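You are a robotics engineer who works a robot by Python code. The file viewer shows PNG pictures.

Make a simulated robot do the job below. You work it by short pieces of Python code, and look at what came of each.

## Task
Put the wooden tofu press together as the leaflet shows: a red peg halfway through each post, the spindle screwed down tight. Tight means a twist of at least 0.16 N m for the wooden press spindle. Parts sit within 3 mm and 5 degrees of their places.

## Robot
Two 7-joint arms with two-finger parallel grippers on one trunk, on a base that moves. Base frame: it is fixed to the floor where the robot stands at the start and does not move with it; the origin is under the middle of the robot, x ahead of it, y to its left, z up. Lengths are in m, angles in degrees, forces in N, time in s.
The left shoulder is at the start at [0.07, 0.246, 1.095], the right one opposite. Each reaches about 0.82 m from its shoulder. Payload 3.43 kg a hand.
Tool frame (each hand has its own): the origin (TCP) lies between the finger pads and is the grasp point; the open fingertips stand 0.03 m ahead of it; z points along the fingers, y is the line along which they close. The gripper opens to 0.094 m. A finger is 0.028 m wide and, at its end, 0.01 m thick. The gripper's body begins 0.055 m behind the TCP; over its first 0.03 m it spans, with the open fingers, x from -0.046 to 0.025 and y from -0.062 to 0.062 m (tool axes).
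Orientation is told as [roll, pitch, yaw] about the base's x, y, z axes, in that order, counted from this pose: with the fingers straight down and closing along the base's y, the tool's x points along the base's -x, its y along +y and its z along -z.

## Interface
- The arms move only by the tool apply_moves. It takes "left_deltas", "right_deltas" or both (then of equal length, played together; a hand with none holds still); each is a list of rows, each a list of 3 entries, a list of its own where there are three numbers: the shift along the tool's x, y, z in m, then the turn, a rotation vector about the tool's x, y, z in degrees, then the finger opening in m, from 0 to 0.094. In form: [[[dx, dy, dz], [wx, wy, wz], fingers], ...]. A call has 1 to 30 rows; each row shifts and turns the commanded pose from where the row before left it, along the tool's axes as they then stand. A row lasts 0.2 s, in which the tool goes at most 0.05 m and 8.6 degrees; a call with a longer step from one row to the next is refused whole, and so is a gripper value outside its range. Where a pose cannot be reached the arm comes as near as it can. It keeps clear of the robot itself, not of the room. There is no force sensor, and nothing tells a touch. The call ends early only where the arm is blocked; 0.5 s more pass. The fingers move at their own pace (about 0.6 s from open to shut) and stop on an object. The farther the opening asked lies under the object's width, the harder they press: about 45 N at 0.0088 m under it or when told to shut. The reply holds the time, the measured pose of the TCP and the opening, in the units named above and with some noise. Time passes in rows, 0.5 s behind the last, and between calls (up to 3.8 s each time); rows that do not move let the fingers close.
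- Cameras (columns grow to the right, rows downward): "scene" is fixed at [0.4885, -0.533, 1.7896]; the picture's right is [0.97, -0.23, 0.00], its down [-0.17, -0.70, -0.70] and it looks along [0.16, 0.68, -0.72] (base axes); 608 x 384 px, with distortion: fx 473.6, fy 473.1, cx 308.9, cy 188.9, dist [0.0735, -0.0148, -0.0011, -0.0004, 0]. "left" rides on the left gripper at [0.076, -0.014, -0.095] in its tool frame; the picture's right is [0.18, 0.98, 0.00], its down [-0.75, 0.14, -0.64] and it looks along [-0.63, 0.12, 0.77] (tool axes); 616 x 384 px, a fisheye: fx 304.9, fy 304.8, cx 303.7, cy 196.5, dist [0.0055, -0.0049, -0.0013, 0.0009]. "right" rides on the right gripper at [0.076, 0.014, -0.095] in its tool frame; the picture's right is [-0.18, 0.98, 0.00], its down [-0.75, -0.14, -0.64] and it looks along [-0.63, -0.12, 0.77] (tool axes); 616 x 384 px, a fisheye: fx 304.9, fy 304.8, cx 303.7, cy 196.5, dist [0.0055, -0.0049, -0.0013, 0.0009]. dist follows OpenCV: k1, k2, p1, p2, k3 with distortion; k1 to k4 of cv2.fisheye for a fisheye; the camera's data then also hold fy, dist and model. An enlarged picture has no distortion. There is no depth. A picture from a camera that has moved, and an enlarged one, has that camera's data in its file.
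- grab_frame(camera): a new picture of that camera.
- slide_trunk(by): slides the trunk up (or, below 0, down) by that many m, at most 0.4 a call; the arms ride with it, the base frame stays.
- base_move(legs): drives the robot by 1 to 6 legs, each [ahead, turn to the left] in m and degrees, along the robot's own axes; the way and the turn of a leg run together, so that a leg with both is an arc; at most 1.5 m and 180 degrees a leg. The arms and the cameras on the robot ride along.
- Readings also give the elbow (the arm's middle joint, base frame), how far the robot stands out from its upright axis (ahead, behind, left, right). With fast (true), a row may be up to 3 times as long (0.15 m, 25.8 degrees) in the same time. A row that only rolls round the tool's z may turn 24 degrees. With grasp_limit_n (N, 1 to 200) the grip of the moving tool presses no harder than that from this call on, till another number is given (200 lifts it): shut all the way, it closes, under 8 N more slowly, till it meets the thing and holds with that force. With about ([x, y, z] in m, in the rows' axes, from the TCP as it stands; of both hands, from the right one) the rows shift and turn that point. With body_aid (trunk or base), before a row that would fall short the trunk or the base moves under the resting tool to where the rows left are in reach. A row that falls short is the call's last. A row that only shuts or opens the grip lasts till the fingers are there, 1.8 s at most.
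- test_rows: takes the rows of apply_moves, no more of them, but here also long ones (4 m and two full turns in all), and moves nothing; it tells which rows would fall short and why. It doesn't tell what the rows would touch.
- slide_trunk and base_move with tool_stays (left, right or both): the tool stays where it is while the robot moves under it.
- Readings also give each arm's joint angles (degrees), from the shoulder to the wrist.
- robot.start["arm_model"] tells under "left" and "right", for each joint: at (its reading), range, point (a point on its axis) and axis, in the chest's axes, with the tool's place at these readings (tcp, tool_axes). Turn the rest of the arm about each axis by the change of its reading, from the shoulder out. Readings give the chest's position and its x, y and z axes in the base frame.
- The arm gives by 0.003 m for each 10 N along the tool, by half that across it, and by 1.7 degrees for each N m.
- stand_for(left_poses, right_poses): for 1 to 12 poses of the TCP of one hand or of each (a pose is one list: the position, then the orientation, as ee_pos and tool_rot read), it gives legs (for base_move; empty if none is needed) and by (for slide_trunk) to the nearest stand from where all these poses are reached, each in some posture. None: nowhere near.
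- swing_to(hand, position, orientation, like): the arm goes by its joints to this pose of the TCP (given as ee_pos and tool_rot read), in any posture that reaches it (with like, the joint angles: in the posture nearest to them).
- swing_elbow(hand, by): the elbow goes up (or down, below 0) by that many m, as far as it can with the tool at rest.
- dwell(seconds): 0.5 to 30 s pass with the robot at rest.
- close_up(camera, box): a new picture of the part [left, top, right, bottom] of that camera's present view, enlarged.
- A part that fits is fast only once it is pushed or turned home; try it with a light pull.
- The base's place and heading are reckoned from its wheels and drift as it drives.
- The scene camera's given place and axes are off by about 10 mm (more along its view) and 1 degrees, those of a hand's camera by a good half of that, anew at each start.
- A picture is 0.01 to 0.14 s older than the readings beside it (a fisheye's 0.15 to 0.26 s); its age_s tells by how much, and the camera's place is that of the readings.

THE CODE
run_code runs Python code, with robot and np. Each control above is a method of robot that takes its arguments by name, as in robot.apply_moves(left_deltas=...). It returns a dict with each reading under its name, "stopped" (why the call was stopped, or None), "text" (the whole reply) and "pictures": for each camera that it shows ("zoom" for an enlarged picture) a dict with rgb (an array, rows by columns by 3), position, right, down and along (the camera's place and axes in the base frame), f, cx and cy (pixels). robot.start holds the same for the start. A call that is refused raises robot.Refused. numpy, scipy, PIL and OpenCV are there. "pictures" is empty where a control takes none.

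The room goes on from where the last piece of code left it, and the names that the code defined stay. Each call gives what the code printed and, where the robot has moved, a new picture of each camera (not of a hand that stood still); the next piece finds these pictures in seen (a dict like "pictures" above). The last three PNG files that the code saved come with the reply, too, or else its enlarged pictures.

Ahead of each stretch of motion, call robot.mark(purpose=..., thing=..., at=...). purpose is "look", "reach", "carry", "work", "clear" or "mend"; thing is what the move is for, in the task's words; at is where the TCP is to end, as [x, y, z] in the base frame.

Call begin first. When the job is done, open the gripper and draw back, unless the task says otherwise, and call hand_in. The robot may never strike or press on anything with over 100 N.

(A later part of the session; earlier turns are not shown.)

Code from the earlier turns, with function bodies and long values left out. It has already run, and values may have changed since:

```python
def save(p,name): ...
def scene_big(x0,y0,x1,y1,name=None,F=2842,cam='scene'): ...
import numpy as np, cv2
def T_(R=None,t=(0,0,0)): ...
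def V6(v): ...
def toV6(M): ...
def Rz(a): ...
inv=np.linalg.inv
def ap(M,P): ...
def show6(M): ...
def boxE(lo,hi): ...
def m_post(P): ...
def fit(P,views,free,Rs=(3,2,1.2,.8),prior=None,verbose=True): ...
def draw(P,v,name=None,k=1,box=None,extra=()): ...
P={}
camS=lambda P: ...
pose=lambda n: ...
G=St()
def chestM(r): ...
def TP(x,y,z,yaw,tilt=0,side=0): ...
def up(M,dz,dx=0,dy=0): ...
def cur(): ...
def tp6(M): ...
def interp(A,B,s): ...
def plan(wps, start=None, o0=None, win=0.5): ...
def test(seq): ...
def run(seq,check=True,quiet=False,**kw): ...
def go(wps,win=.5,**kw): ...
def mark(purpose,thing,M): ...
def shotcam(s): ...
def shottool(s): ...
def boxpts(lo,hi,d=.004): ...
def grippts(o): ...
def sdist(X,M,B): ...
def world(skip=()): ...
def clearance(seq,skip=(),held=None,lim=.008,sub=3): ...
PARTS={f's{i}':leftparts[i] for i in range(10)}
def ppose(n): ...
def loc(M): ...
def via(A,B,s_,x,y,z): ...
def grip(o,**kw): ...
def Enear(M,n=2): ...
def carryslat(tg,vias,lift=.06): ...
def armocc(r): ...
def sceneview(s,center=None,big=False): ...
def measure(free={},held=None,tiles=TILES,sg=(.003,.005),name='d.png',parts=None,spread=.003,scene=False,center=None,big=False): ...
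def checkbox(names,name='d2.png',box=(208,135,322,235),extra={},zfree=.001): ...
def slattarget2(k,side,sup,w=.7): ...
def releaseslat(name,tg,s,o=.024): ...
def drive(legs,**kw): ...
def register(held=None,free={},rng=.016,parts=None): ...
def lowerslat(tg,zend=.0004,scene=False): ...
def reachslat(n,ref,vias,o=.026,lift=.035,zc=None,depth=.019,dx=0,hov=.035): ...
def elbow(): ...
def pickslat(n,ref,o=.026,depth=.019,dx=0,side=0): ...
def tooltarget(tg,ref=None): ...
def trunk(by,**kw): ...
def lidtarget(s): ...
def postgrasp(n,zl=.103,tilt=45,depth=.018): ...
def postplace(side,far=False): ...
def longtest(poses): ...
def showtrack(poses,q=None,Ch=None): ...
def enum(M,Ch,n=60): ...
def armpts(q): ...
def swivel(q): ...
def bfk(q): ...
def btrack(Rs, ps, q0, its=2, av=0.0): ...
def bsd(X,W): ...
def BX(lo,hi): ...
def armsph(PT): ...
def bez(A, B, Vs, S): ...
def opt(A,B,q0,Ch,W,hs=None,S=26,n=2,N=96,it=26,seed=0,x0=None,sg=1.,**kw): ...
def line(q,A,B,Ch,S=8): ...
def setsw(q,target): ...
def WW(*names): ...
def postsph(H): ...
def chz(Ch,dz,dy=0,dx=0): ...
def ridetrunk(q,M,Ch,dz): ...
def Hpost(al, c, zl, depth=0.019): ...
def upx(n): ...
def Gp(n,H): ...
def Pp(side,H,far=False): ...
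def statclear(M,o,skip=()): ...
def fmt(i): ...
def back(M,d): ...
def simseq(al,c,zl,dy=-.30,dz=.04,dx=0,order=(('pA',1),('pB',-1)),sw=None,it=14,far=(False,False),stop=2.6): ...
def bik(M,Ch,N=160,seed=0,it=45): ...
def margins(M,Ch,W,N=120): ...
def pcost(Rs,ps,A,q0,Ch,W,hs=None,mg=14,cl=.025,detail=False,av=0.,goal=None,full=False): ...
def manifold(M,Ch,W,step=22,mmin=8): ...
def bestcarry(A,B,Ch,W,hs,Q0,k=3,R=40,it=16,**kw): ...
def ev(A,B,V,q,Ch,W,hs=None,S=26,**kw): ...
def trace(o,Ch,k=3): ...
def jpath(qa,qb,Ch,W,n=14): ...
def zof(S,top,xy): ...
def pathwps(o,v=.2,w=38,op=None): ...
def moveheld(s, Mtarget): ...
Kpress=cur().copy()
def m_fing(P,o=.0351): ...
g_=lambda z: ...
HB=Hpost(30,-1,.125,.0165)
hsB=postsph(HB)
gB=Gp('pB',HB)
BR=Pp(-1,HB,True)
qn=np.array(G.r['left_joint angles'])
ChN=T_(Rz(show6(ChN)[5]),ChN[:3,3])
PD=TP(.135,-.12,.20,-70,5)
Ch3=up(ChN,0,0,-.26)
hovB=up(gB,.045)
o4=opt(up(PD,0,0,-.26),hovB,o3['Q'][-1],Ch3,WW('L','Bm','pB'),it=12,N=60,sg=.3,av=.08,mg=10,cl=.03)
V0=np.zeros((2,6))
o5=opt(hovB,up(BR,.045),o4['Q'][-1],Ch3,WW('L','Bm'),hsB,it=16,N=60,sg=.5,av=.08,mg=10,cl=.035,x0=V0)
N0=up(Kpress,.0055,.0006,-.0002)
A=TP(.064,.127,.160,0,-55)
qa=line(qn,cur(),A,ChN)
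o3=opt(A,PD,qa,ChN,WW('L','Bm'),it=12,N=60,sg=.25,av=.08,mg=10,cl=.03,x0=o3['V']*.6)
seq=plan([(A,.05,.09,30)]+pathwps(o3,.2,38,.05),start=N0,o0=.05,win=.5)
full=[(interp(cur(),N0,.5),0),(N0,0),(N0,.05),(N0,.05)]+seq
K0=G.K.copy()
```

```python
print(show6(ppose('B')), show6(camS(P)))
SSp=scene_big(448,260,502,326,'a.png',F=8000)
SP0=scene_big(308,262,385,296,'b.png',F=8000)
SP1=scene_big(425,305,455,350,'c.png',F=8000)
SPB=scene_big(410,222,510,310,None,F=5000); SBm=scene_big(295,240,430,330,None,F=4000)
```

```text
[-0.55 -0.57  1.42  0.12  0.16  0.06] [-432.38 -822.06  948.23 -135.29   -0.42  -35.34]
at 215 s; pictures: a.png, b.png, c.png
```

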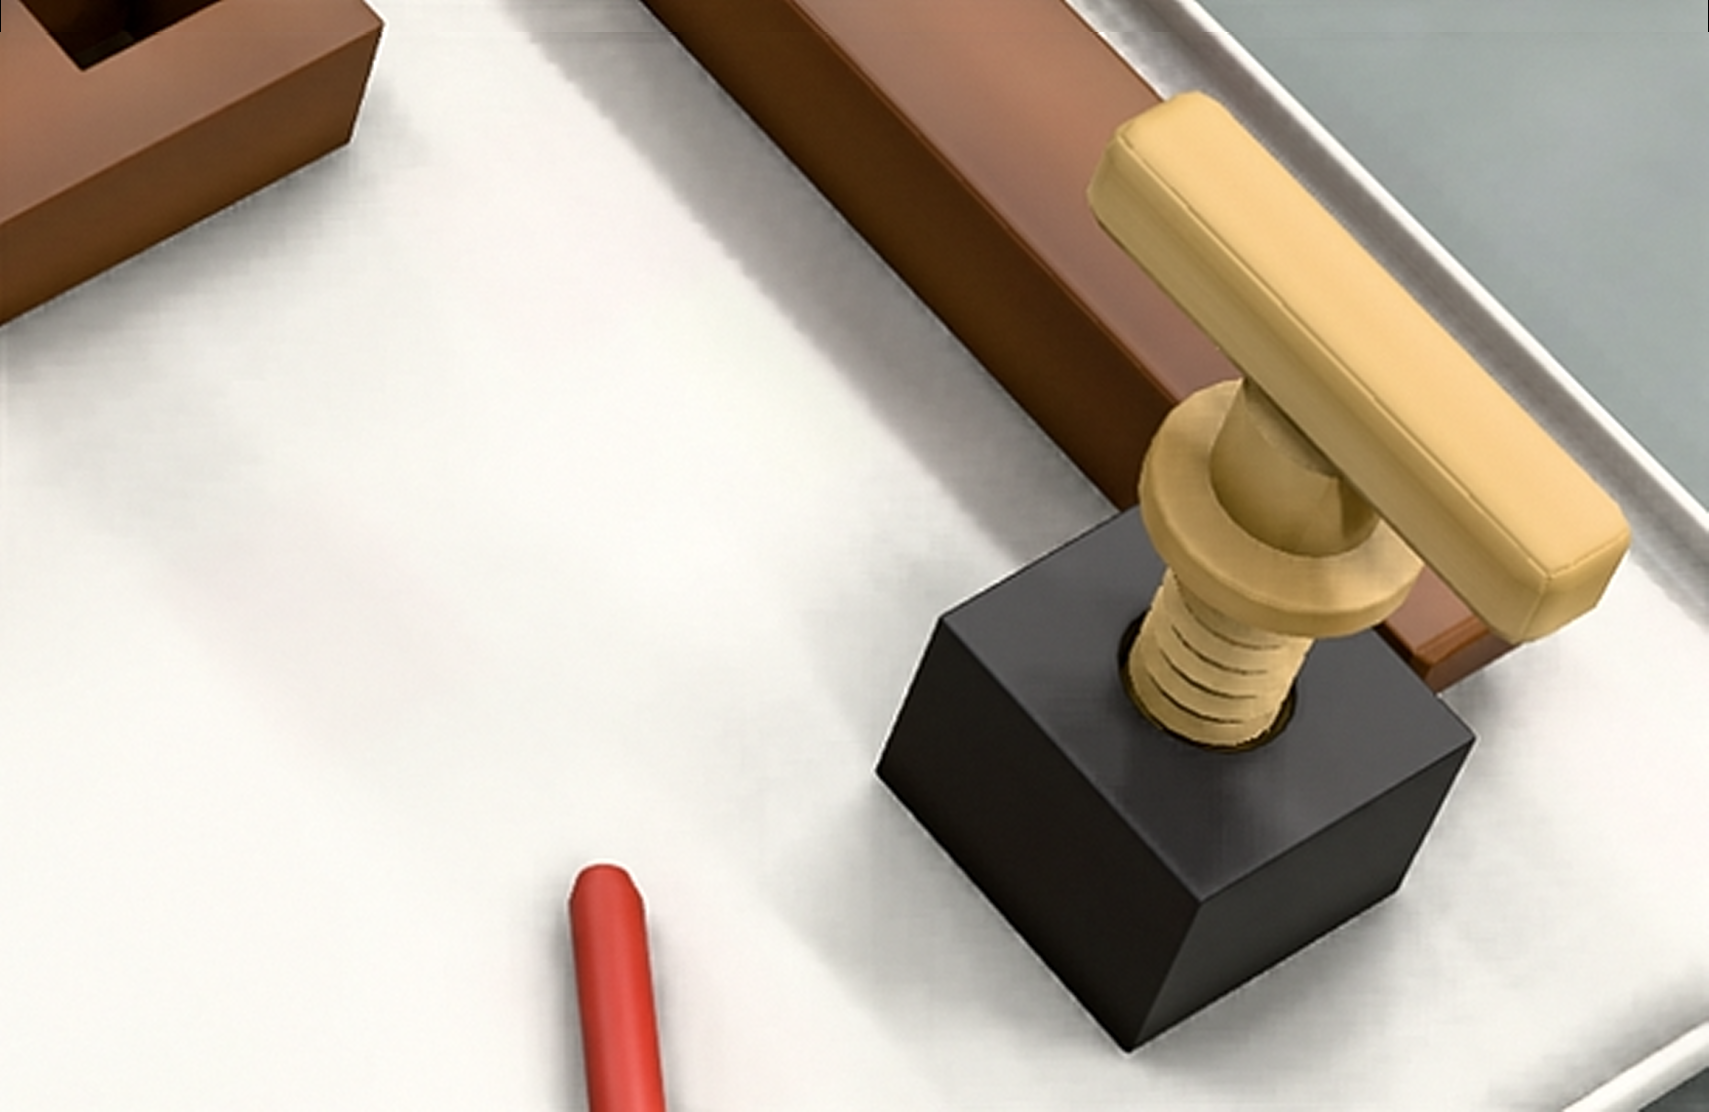

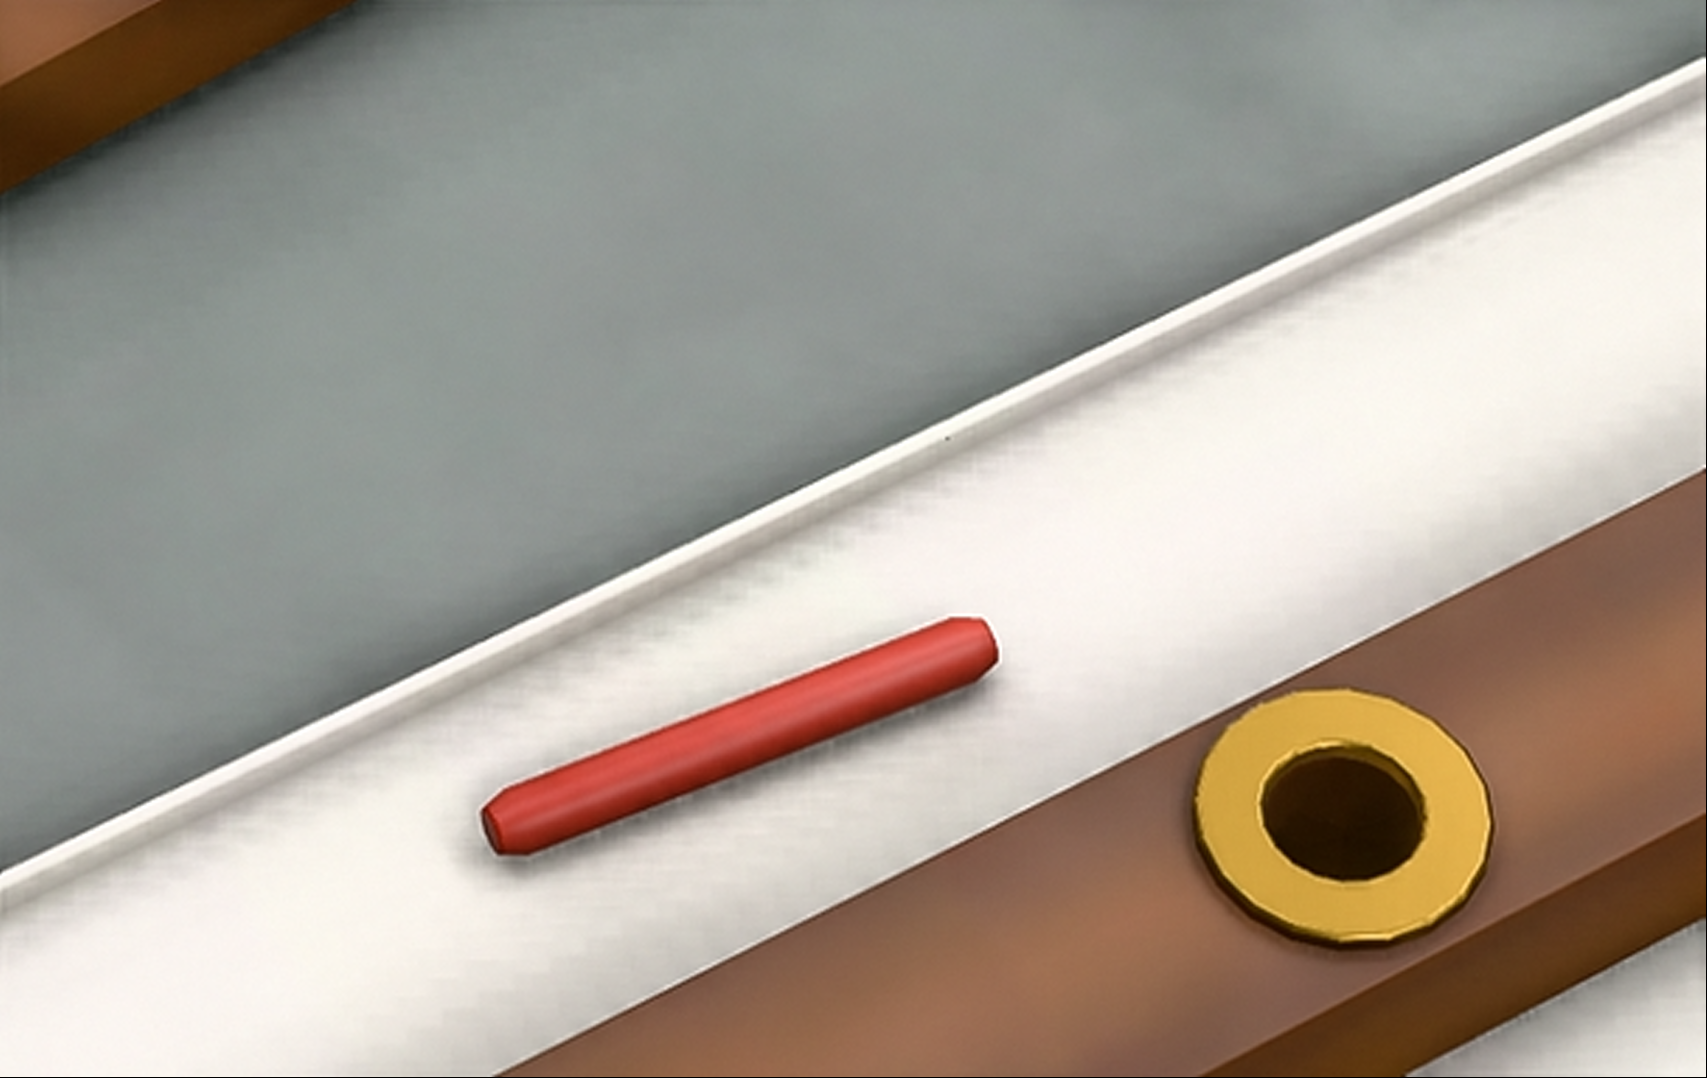

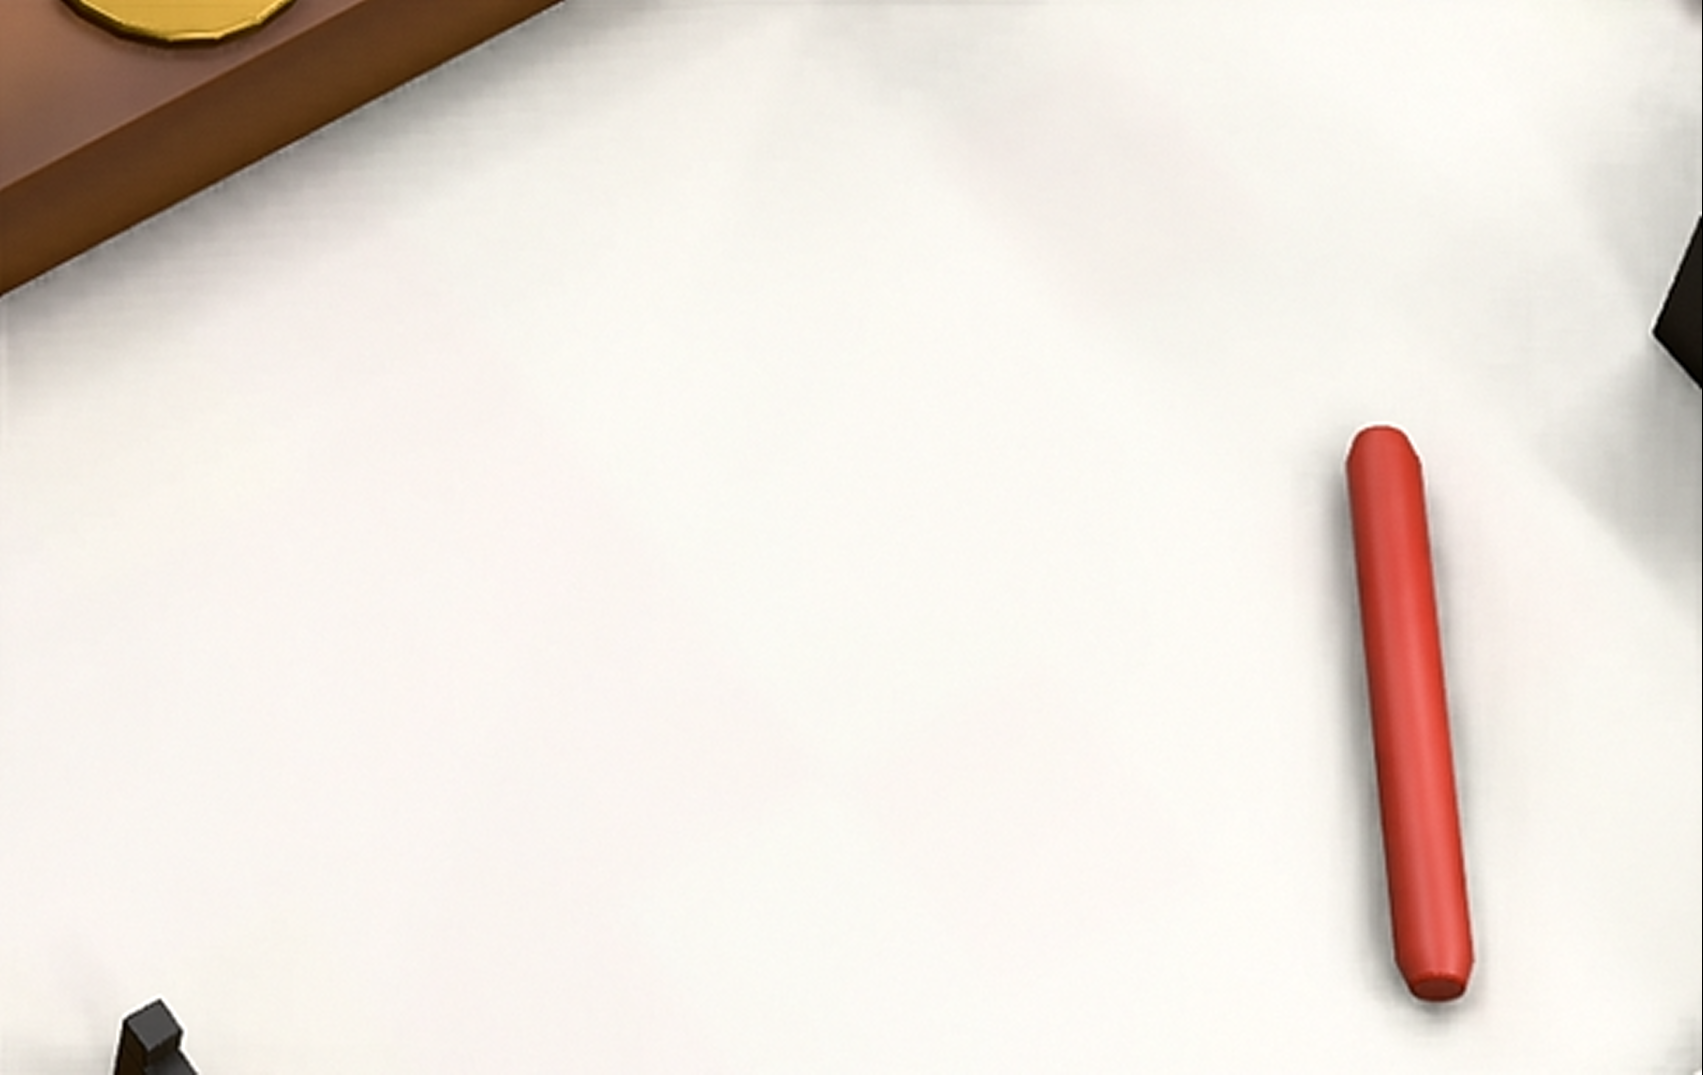

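```python
P['B']=np.zeros(6); print(show6(ppose('B')))
mark('reach','post',gB)
old=G.log[-1]
drive([[.26,0]]); r=G.r; print(r['stopped'])
Kc=chestM(r)@inv(chestM(old[2]))@old[1]; print(tp6(G.ST@Kc),tp6(cur())); G.K[:3,:3]=Kc[:3,:3]
print(show6(G.ST@chestM(r)))
s=register()
```

```text
[0. 0. 0. 0. 0. 0.]
None 217.2 [0.1437, -0.0736, -68.9] [131.0, 28.2, -94.7, 98.1, 85.4, -85.6, -79.1] [ 136.36 -376.66  203.12  -69.95    5.3     0.  ]
None
[ 136.18 -378.39  200.49  -70.05    5.11   -0.02] [ 136.36 -376.66  203.12  -69.95    5.3     0.  ]
[-566.75 -266.16  323.22   -0.01   -0.11  -89.45]
coarse (np.float64(0.0), np.float64(-0.008), 0)
scores [375, 374, 374, 234, 371, 228]
n 554 med 0.43 inl 0.89
ST [-675.73 -156.14 -850.89    0.      0.    -20.14]
seen [ 137.62 -384.68  202.51  -69.94    4.97   -0.01] seen-cmd [ 0.    0.    0.    0.   -0.14  0.01] seen-read [ 0.   0.   0.  -0.1 -0.3 -0. ]
at 217 s; pictures: scene, right, left, d.png
```

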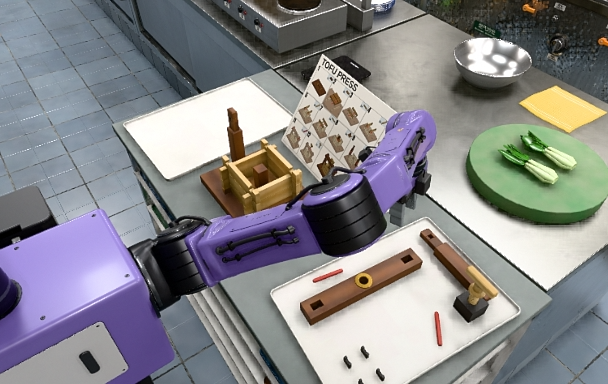

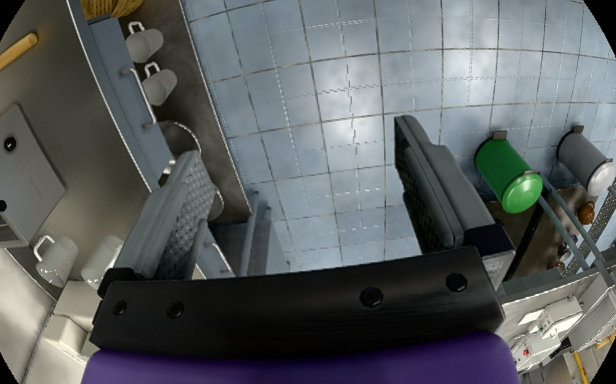

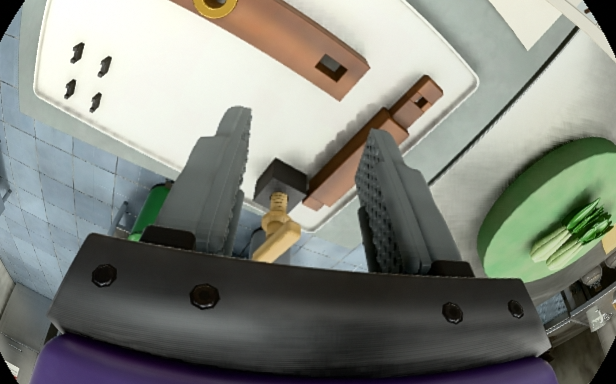

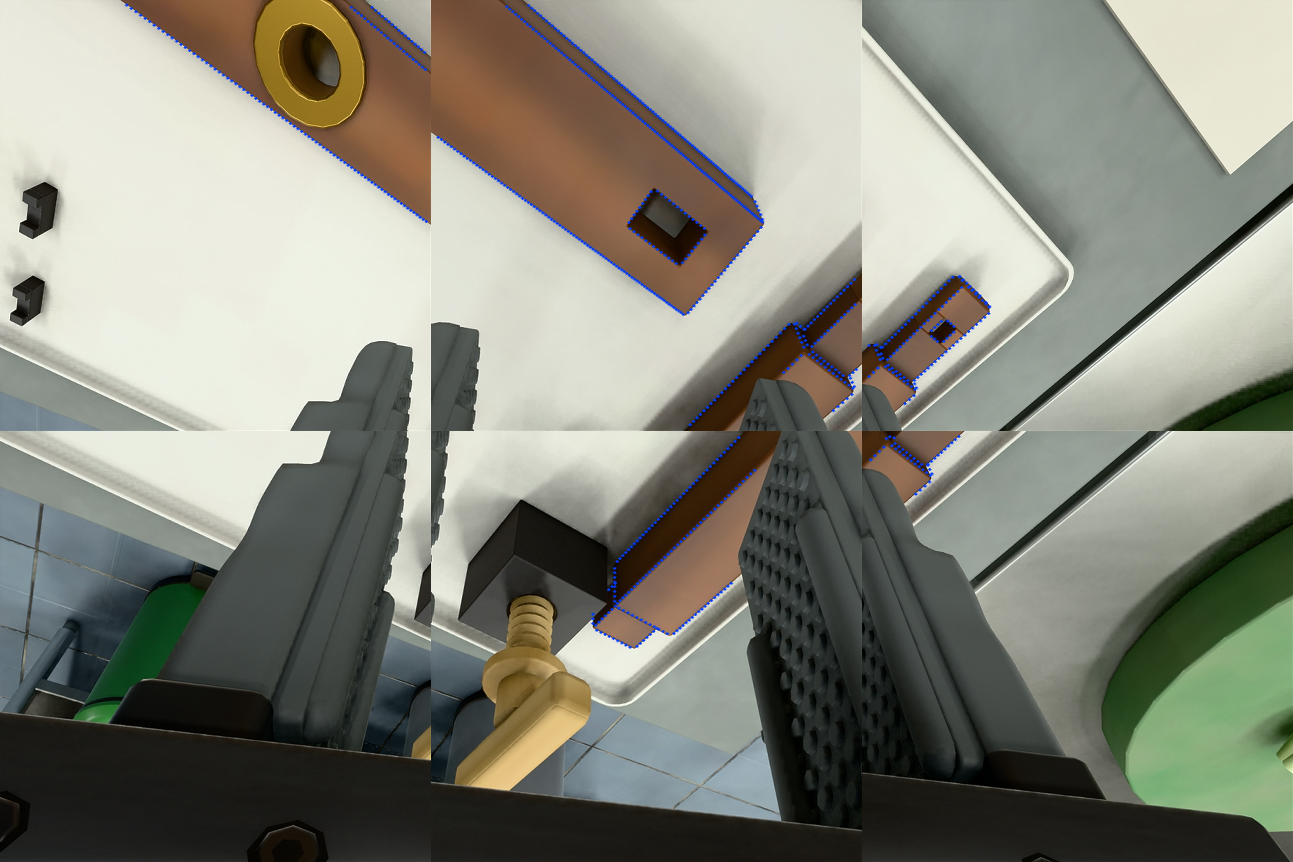

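```python
sReg=s
SL=scene_big(215,100,290,175,None,F=6000)
v=dict(p=SL,cam=camS,parts=[PARTS[n] for n in ('pL','E0','E1','D0','D1','LL')])
Pb=P['post'].copy()
sd,O=fit(P,[v],{'pL':[.0004,.0004,.00001,.006,.006,.01],'post':[0,0,.002,0,0,0,.002,.002,0,0]},Rs=(2.5,1.5,.8)); print(show6(ppose('pL')),P['post'],sd['post'])
save(draw(P,v,None,1.5,box=(100,30,800,800)),'a.png')
qn=np.array(G.r['left_joint angles']); ChN=G.ST@chestM(G.r); print(show6(ChN))
gB=Gp('pB',HB); hovB=up(gB,.045); A=cur()
seq=plan([(via(A,hovB,.75,.25,-.42,.115),.05,.2),(hovB,.05,.14)],win=.6); clearance(seq,lim=.04)
print(longtest([a[0] for a in seq[1::2]]+[hovB,gB,up(gB,-.004,.003),hovB]+o5['poses'][1::2]+[BR]))
```

```text
n 1035 med 0.48 inl 0.83
[  0.45 127.94   0.    -0.09  -0.02  -0.95] [0.0298 0.0343 0.1438 0.0162 0.0257 0.0241 0.0608 0.1801 0.0117 0.0121] [0.     0.     0.0006 0.     0.     0.     0.0002 0.0007 0.     0.    ]
[-565.71 -275.53  322.61   -0.01   -0.11  -89.34]
rows 9 clear {('grip', 'leaf'): (34.4, 6), ('grip', 'pB'): (26.0, 8)}
every row is in reach
at 217 s; pictures: scene, a.png
```

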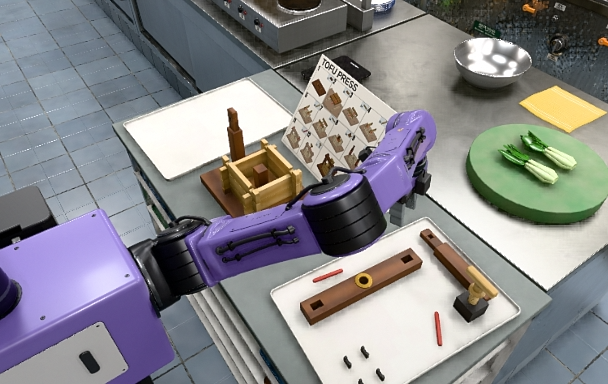

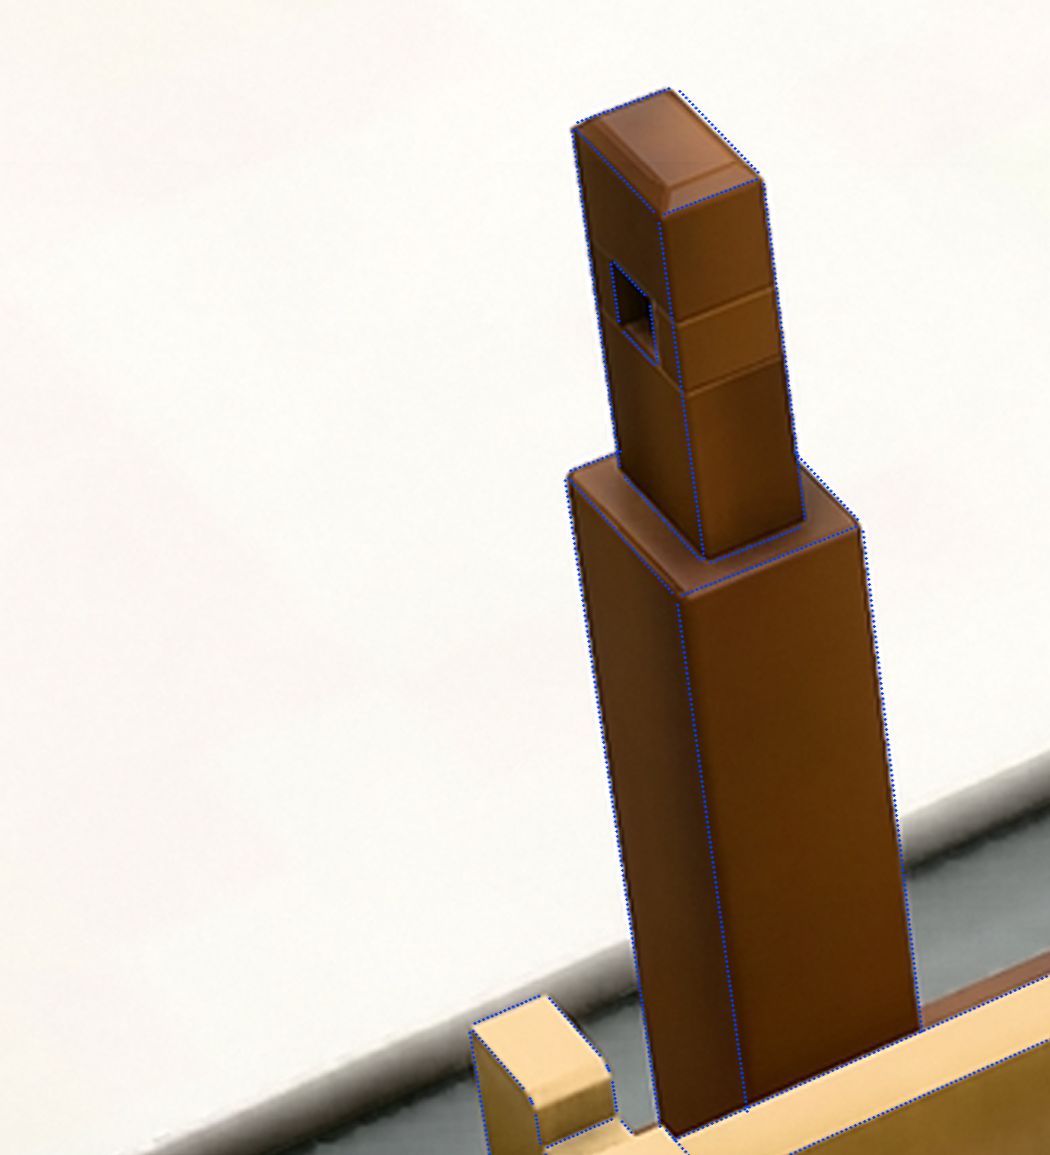

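```python
run(seq); print(elbow())
G.E=np.eye(4)
s=measure(free={'pB':[.0015,.0015,.0005,.01,.01,.01]},spread=.003); sHovB=s
```

```text
t 219.5 cmd [ 269.14 -430.7    62.78  -95.48   30.     -0.  ] open 0.0505 
  read-cmd [ 0.53 -2.84 -1.67  0.3  -0.03  0.13] fk-cmd [ 0.43 -2.39 -1.84  0.34 -0.03  0.14] 
  q [138.1, 74.7, -73.9, 42.7, 85.3, -88.4, -90.7] chest [0.147, -0.0756, 1.1733]
[ -29.3 -375.7  352.7]
scores [298, 239, 119, 320, 289, 228]
n 503 med 0.41 inl 0.89
seen [ 267.09 -429.25   62.34  -95.31   29.78   -0.18] seen-cmd [-2.05  1.45 -0.44  0.17 -0.22 -0.18] seen-read [-2.6  4.3  1.2  0.   0.1 -0.2]
pB [ 256.04 -553.66  -11.5     0.74   -0.45   84.4 ]
at 220 s; pictures: scene, left, d.png
```

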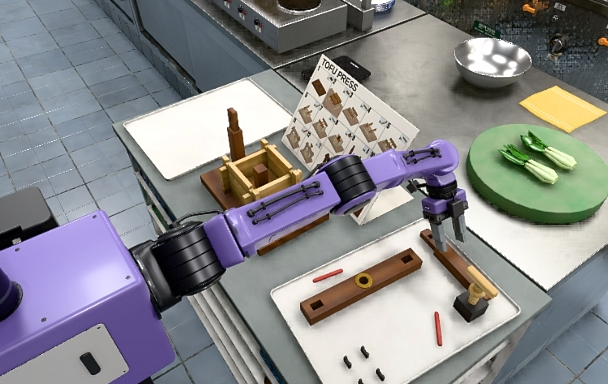

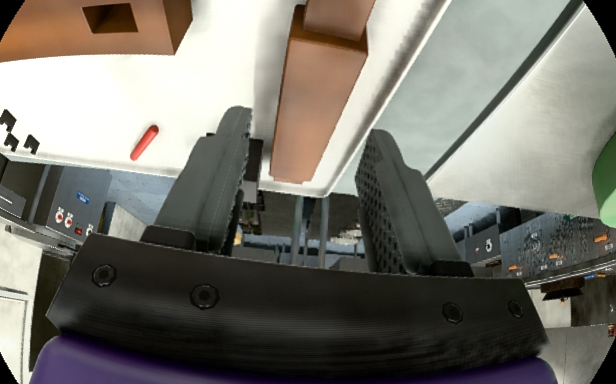

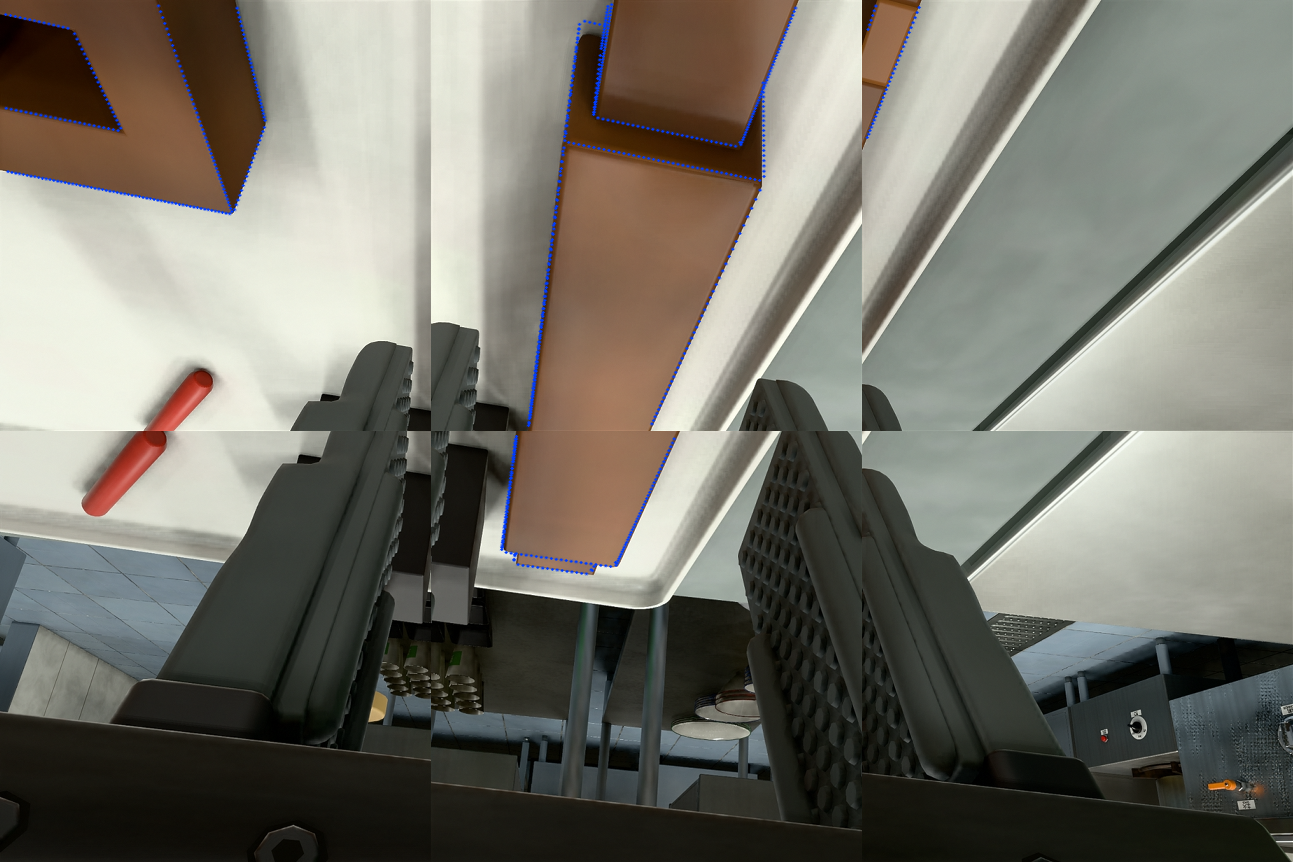

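```python
Mt=shottool(s); want=Gp('pB',HB); t6=tp6(want); want=TP(*want[:3,3],t6[3],30)
print(tp6(want),statclear(want,.05,['pB']))
tg=loc(want); print(tp6(tg))
go([(tg,.05,.06)],win=.4)
s=measure(free={'pB':[.001,.001,.0005,.005,.005,.005]},spread=.002)
Mt=shottool(s); print('tool in post',show6(inv(upx('pB'))@Mt),'want',show6(inv(HB)))
```

```text
[ 268.57 -429.51   18.76  -95.17   30.      0.  ] {'table': np.float64(10.6)}
[ 270.62 -430.95   19.21  -95.34   30.22    0.18]
t 221.3 cmd [ 270.62 -430.95   19.21  -95.34   30.22    0.18] open 0.0505 
  read-cmd [ 0.38 -1.58 -1.2  -0.08 -0.01 -0.19] fk-cmd [ 1.04 -1.35 -1.07 -0.16 -0.13 -0.04] 
  q [134.9, 83.2, -60.1, 34.9, 73.5, -83.6, -90.4] chest [0.1468, -0.0759, 1.1733]
scores [373, 359, 374, 289, 375, 364]
n 613 med 0.46 inl 0.92
seen [ 270.41 -427.19   19.27  -95.25   30.24   -0.19] seen-cmd [-0.21  3.76  0.06  0.09  0.02 -0.37] seen-read [-0.6  5.3  1.3  0.3 -0.1 -0.4]
pB [ 257.09 -554.56  -11.5     0.42   -0.22   84.43]
tool in post [  28.89    0.67  128.18  179.54  -59.54 -179.86] want [ 27.88   0.   125.   180.   -60.   180.  ]
at 221 s; pictures: scene, left, d.png
```

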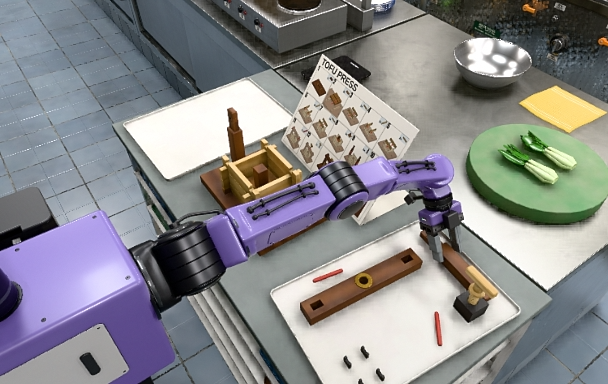

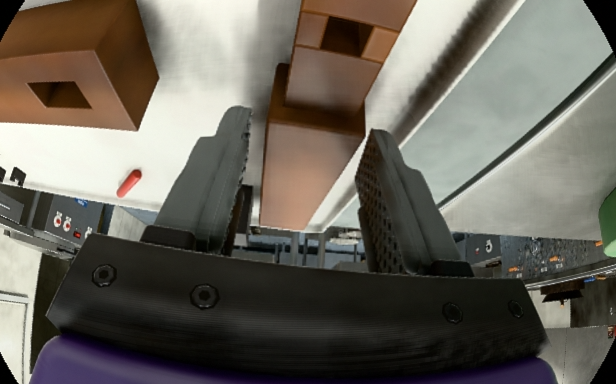

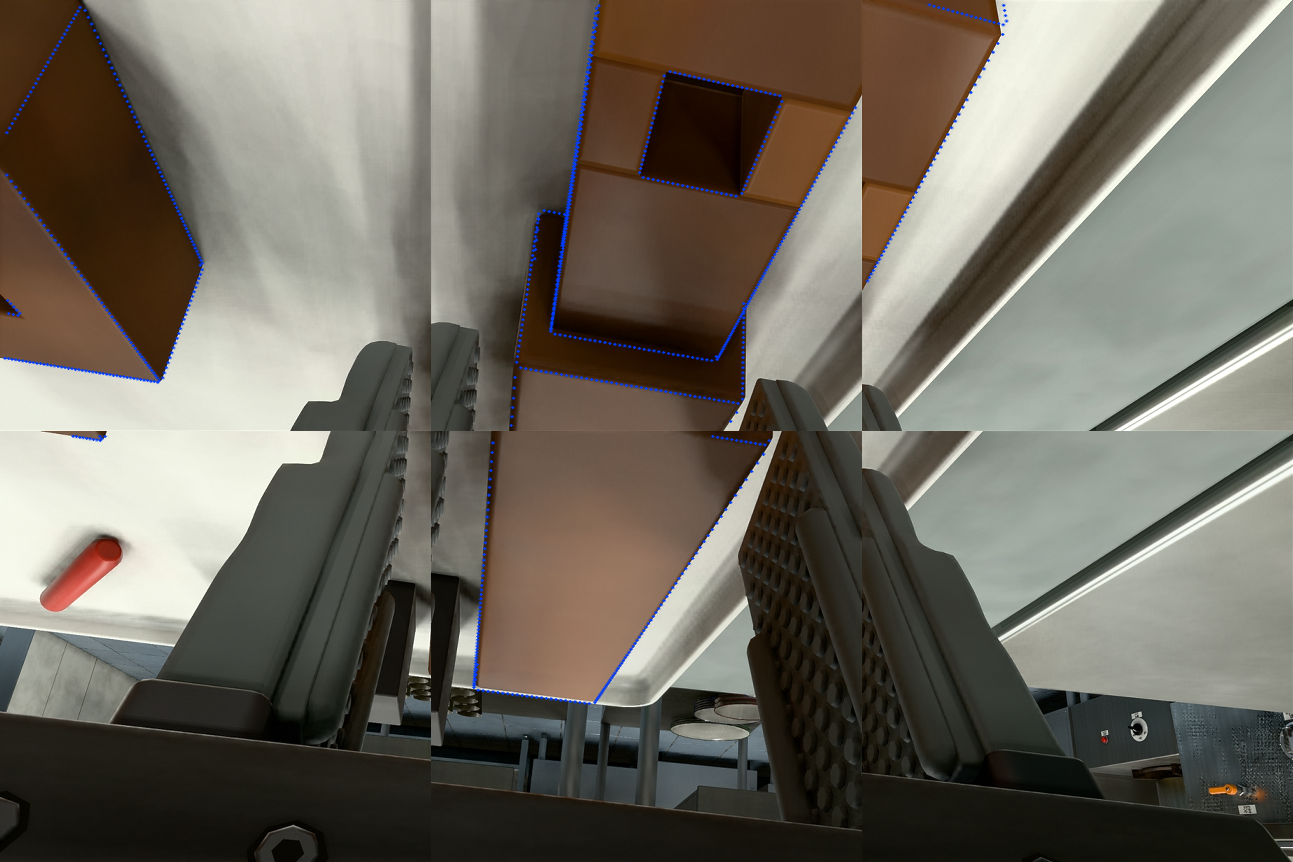

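```python
grip(0.0)
s=measure(free={'pB':[.0015,.0015,.0005,.008,.008,.008]},spread=.002)
Mt=shottool(s); Hh=inv(Mt)@upx('pB'); print('tool in post',show6(inv(Hh)))
P['h']=toV6(Hh); G.flip=np.eye(4); pB_entry=PARTS.pop('pB')
BR=Pp(-1,Hh,True); qn=np.array(G.r['left_joint angles']); ChN=G.ST@chestM(G.r)
A=up(cur(),.04); qa=line(qn,cur(),A,ChN)
o5=min([opt(A,up(BR,.04),qa,ChN,WW('L','Bm'),postsph(Hh),it=18,N=72,x0=o5['V'],sg=.35,av=.08,mg=10,cl=.04,seed=s_) for s_ in (0,1)],key=lambda o:o['info']['c']); print(fmt(o5['info'])); trace(o5,ChN,2)
seq=plan([(A,0,.12)]+pathwps(o5,.2,38,0),win=.5)
clearance(seq,held=(m_post(P)[1],Hh),lim=.04)
print(longtest([s_[0] for s_ in seq]+[BR]))
```

```text
grip 0.0349 None t 222.2
scores [354, 340, 356, 354, 353, 359]
n 551 med 0.22 inl 0.85
seen [ 270.3  -428.39   18.88  -95.42   30.42    0.22] seen-cmd [-0.32  2.56 -0.33 -0.08  0.2   0.04] seen-read [-1.   4.2  1.2 -0.1  0.  -0.2]
pB [ 257.45 -555.91  -11.5    -0.01   -0.14   84.37]
tool in post [  28.67    0.28  128.24  179.37  -59.44 -179.64]
c=1.25 len=0.42 rot=124.0 dq=132.0 m=[29, 71, 35, 32, 76, 22, 85] E=0.0 arm=48.0 hand=30.0 self=17.0 q=[138, 76, -112, 66, 79, -142, 4] j6=89.0
      [261, -410, 80, -85, 23, -5] [137, 69, -81, 50, 88, -90, -83] sw 34 elb [ -35.8 -397.9  375.5]
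      [250, -390, 100, -76, 17, -9] [137, 65, -85, 54, 87, -93, -73] sw 39 elb [ -41.8 -410.3  391.2]
      [237, -368, 119, -69, 10, -12] [137, 62, -89, 56, 86, -97, -63] sw 42 elb [ -46.3 -416.7  401.7]
      [221, -346, 136, -63, 4, -14] [138, 61, -93, 58, 85, -103, -55] sw 45 elb [ -49.3 -418.7  409.6]
      [202, -323, 150, -58, -2, -17] [139, 60, -97, 60, 84, -108, -48] sw 47 elb [ -51.2 -418.   415.8]
      [181, -300, 163, -55, -8, -19] [140, 59, -100, 62, 84, -114, -43] sw 48 elb [ -52.3 -416.2  420.3]
      [158, -275, 172, -52, -14, -21] [141, 59, -103, 64, 82, -119, -39] sw 50 elb [ -52.6 -414.4  422.4]
      [135, -251, 177, -49, -20, -23] [141, 60, -105, 66, 81, -123, -35] sw 51 elb [ -51.8 -412.7  421.4]
      [112, -226, 180, -45, -28, -23] [140, 61, -106, 68, 79, -126, -31] sw 53 elb [ -49.4 -410.3  416.6]
      [89, -201, 180, -39, -36, -22] [139, 63, -107, 69, 77, -129, -26] sw 56 elb [ -45.4 -405.3  408. ]
      [68, -177, 178, -31, -44, -19] [138, 66, -108, 69, 76, -132, -18] sw 58 elb [ -40.  -396.1  395.9]
      [48, -152, 173, -18, -53, -12] [138, 71, -109, 68, 76, -136, -8] sw 60 elb [ -34.2 -381.5  380.5]
      [29, -128, 168, 0, -59, 1] [138, 76, -112, 66, 79, -142, 4] sw 63 elb [ -29.1 -361.9  361.6]
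rows 22 clear {('grip', 'Bm'): (38.7, 0), ('grip', 'table'): (12.7, 0), ('grip', 'rimR'): (18.1, 0), ('grip', 'leaf'): (21.7, 4), ('held', 'table'): (1.6, 0), ('held', 'rimR'): (29.5, 0), ('held', 'holder'): (10.6, 0), ('held', 'Bm'): (36.3, 11), ('held', 'B'): (15.9, 21)}
every row is in reach
at 222 s; pictures: scene, left, d.png
```

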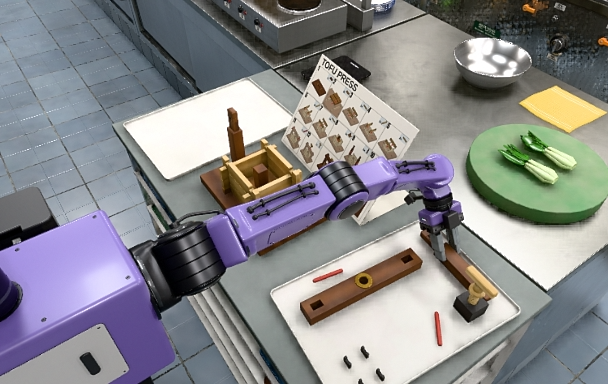

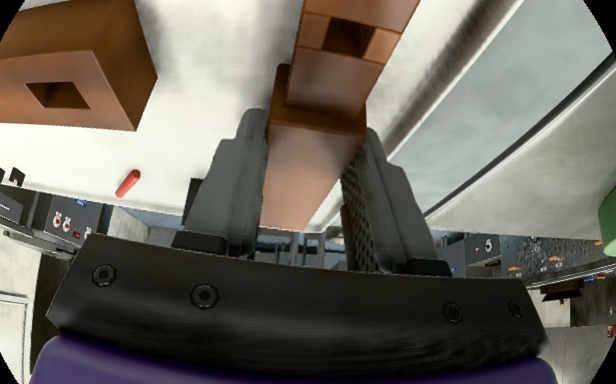

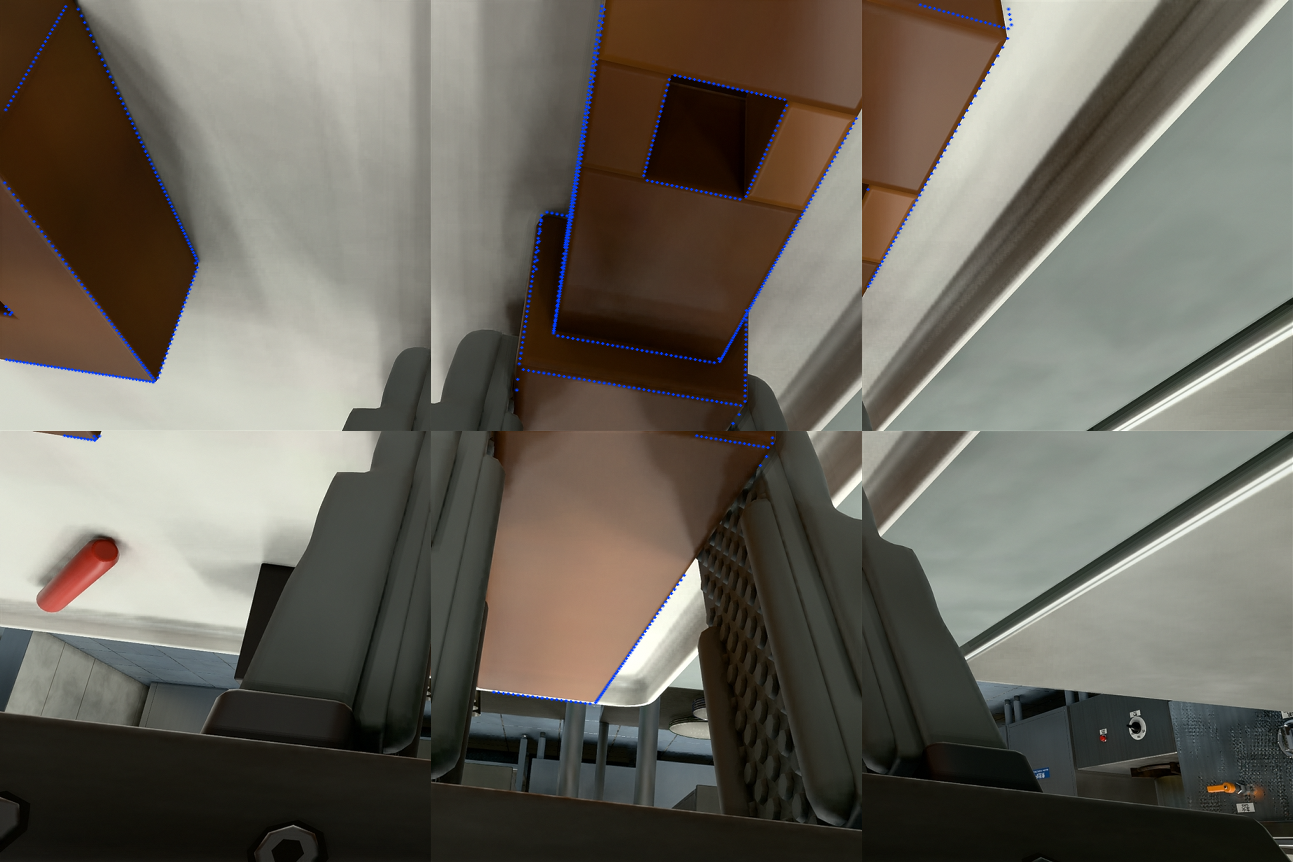

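```python
V=o5['V'].copy(); V[0,1]-=.012; V[1,1]-=.008; V[0,0]-=.008; V[1,0]-=.008; V[0,2]+=.008; V[1,2]+=.008
o6=ev(A,up(BR,.04),V,qa,ChN,WW('L','Bm'),postsph(Hh),av=.08,mg=10); print(fmt(o6['info']))
seq=plan([(A,0,.12)]+pathwps(o6,.2,38,0),win=.5)
c=clearance(seq,held=(m_post(P)[1],Hh),lim=.045)
W=world()
for i,(M,o) in enumerate(seq[:10]):
    X=ap(M@Hh,np.concatenate([boxpts(lo,hi) for lo,hi in m_post(P)[1]])); print(i,round(sdist(X,*W['holder']).min()*1000),round(sdist(ap(M,grippts(.035)),*W['leaf']).min()*1000),end=' | ')
print(longtest([s_[0] for s_ in seq]+[BR]))
```

```text
c=1.29 len=0.43 rot=124.0 dq=137.0 m=[28, 71, 34, 34, 76, 22, 84] E=0.0 arm=52.0 hand=22.0 self=17.0 q=[140, 76, -113, 66, 78, -142, 4] j6=89.0
rows 22 clear {('grip', 'Bm'): (38.7, 0), ('grip', 'table'): (12.7, 0), ('grip', 'rimR'): (18.1, 0), ('grip', 'leaf'): (30.1, 4), ('held', 'table'): (1.6, 0), ('held', 'rimR'): (29.5, 0), ('held', 'holder'): (9.5, 3), ('held', 'Bm'): (42.7, 11), ('held', 'B'): (15.4, 19), ('held', 'B0'): (43.3, 21), ('held', 'D0'): (43.1, 21)}
0 11 34 | 1 11 34 | 2 10 34 | 3 13 32 | 4 18 34 | 5 18 47 | 6 24 61 | 7 27 79 | 8 44 73 | 9 70 69 | every row is in reach
at 222 s; pictures: scene
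```

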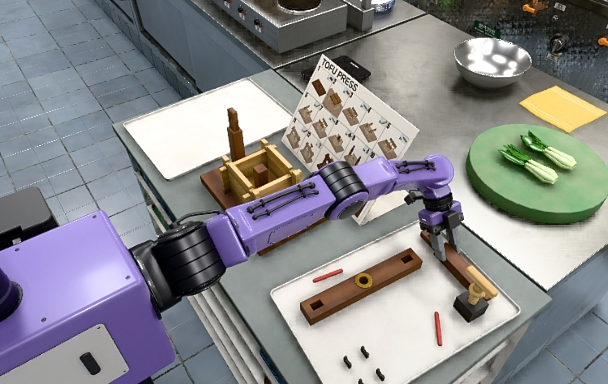

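```python
src='''
def insolid(X,prof,boxes):
    r=np.hypot(X[...,0],X[...,1]); z=X[...,2]; ins=np.zeros(r.shape,bool)
    for (r0,z0),(r1,z1) in zip(prof[:-1],prof[1:]):
        if z1-z0>1e-6: ins|=(z>z0+1e-4)&(z<z1-1e-4)&(r<r0+(r1-r0)*(z-z0)/(z1-z0)-3e-4)
    for lo,hi in boxes: ins|=((X>np.array(lo)+4e-4)&(X<np.array(hi)-4e-4)).all(-1)
    return ins
def revmodel(shape,cam_local,circles,n=24,sub=4):
    # shape(P)->(profile bottom to top,extra edges,boxes,occluder boxes); visibility frozen at creation
    c=np.asarray(cam_local); az=np.arctan2(c[1],c[0]); rho=np.hypot(c[0],c[1])
    def edges(P):
        prof,Ex,Bx,Bo=shape(P); E=[]; a=np.linspace(0,2*np.pi,n+1)+az
        for i in circles:
            r,z=prof[i]; Q=np.c_[r*np.cos(a),r*np.sin(a),np.full(n+1,z)]*[1.004,1.004,1]; E+=[(Q[k],Q[k+1]) for k in range(n)]
        for j,((r0,z0),(r1,z1)) in enumerate(zip(prof[:-1],prof[1:])):
            if not sil[j]: continue
            k=(r1-r0)/(z1-z0); t=np.arccos(np.clip((r0+k*(c[2]-z0))/rho,-1,1))
            for sg in (1,-1):
                u=np.array([np.cos(az+sg*t),np.sin(az+sg*t)]); p0=np.r_[r0*u,z0]; p1=np.r_[r1*u,z1]; m=sil[j]
                E+=[(p0+(p1-p0)*i/m,p0+(p1-p0)*(i+1)/m) for i in range(m)]
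        return np.array(E+list(Ex)),prof,Bx,Bo
    prof=shape(P)[0]; sil=[int(np.ceil((z1-z0)/.008)) if z1-z0>.002 and abs(r0+(r1-r0)/(z1-z0)*(c[2]-z0))<rho*.97 else 0 for (r0,z0),(r1,z1) in zip(prof[:-1],prof[1:])]
    E,prof,Bx,Bo=edges(P); mid=E.mean(1); d=c-mid; d/=np.linalg.norm(d,axis=1)[:,None]
    X=mid[:,None]+d[:,None]*np.arange(.0008,.13,.0007)[None,:,None]; keep=~insolid(X,prof,[]).any(1)
    keep|=np.arange(len(E))>=len(E)-len(shape(P)[1])
    def model(P):
        E,prof,Bx,Bo=edges(P); return E[keep],np.array(list(Bx)+list(Bo))
    return model
def inbox(r,z0,z1): return [((-r*a,-r*b,z0),(r*a,r*b,z1)) for a,b in ((.92,.38),(.7,.7),(.38,.92))]
def sh_sp(P):   # origin: centre of collar underside, z up, x along handle
    Rt,Lt,Rc,hc,Rn,zh,Hh,Lh,Wh,c=P['spd']
    prof=[(0,-Lt),(Rt-.003,-Lt),(Rt,-Lt+.003),(Rt,0),(Rc,0),(Rc,hc),(Rn,hc),(Rn-.001,zh),(0,zh)]
    E=[];x=Lh/2;y=Wh/2;z0=zh;z1=zh+Hh
    for sy in (1,-1):
        for yy,zz in ((y,z0+c),(y,z1-c),(y-c,z1),(y-c,z0)): E.append(((-x+c,sy*yy,zz),(x-c,sy*yy,zz)))
    for sx in (1,-1):
        for xx,zz in ((x,z0+c),(x,z1-c),(x-c,z1),(x-c,z0)): E.append(((sx*xx,-y+c,zz),(sx*xx,y-c,zz)))
        for sy in (1,-1):
            for xx,yy in ((x,y-c),(x-c,y)): E.append(((sx*xx,sy*yy,z0+c),(sx*xx,sy*yy,z1-c)))
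    B=[((-x,-y+c,z0+c),(x,y-c,z1-c)),((-x+c,-y,z0+c),(x-c,y,z1-c)),((-x+c,-y+c,z0),(x-c,y-c,z1)),((-x+c/2,-y+c/2,z0+c/2),(x-c/2,y-c/2,z1-c/2))]
    return prof,[np.array(e) for e in E],B,inbox(Rc,0,hc)+inbox(Rn-.001,hc,zh)+inbox(Rt,-Lt,0)
def m_holder(P):
    W,H=P['hd']; b=((-W/2,-W/2,0),(W/2,W/2,H)); return np.array(boxE(*b)),np.array([b])
def spmodel(C,M): return revmodel(sh_sp,ap(inv(M),C[:3,3]),[4,5,6])
'''
open('lib8.py','w').write(src); exec(src)
P['hd']=np.array([.05,.039]); P['ho']=toV6(T_(Rz(-5.2),(.204,-.568,-.025)))
C0=shotcam(sReg)(P); p4=sReg['ps'][4]; print(p4['rgb'].shape)
v1=dict(p=SSp,cam=camS,parts=[(m_holder,pose('ho'))]); v2=dict(p=p4,cam=shotcam(sReg),parts=[(m_holder,pose('ho'))])
fit(P,[v1,v2],{'ho':[.003,.003,.0003,0,0,.03],'hd':[.003,.003]},Rs=(4,2.5,1.5,.8)); print(show6(V6(P['ho'])),P['hd'])
save(draw(P,v2,None,3.5,box=(0,80,300,560)),'a.png')
save(draw(P,v1,None,1,box=(800,50,1700,1100)),'b.png')
```

```text
(616, 616, 3)
n 474 med 0.4 inl 0.97
[ 204.61 -568.16  -24.52    0.      0.     -5.08] [0.0495 0.0394]
at 222 s; pictures: a.png, b.png
```

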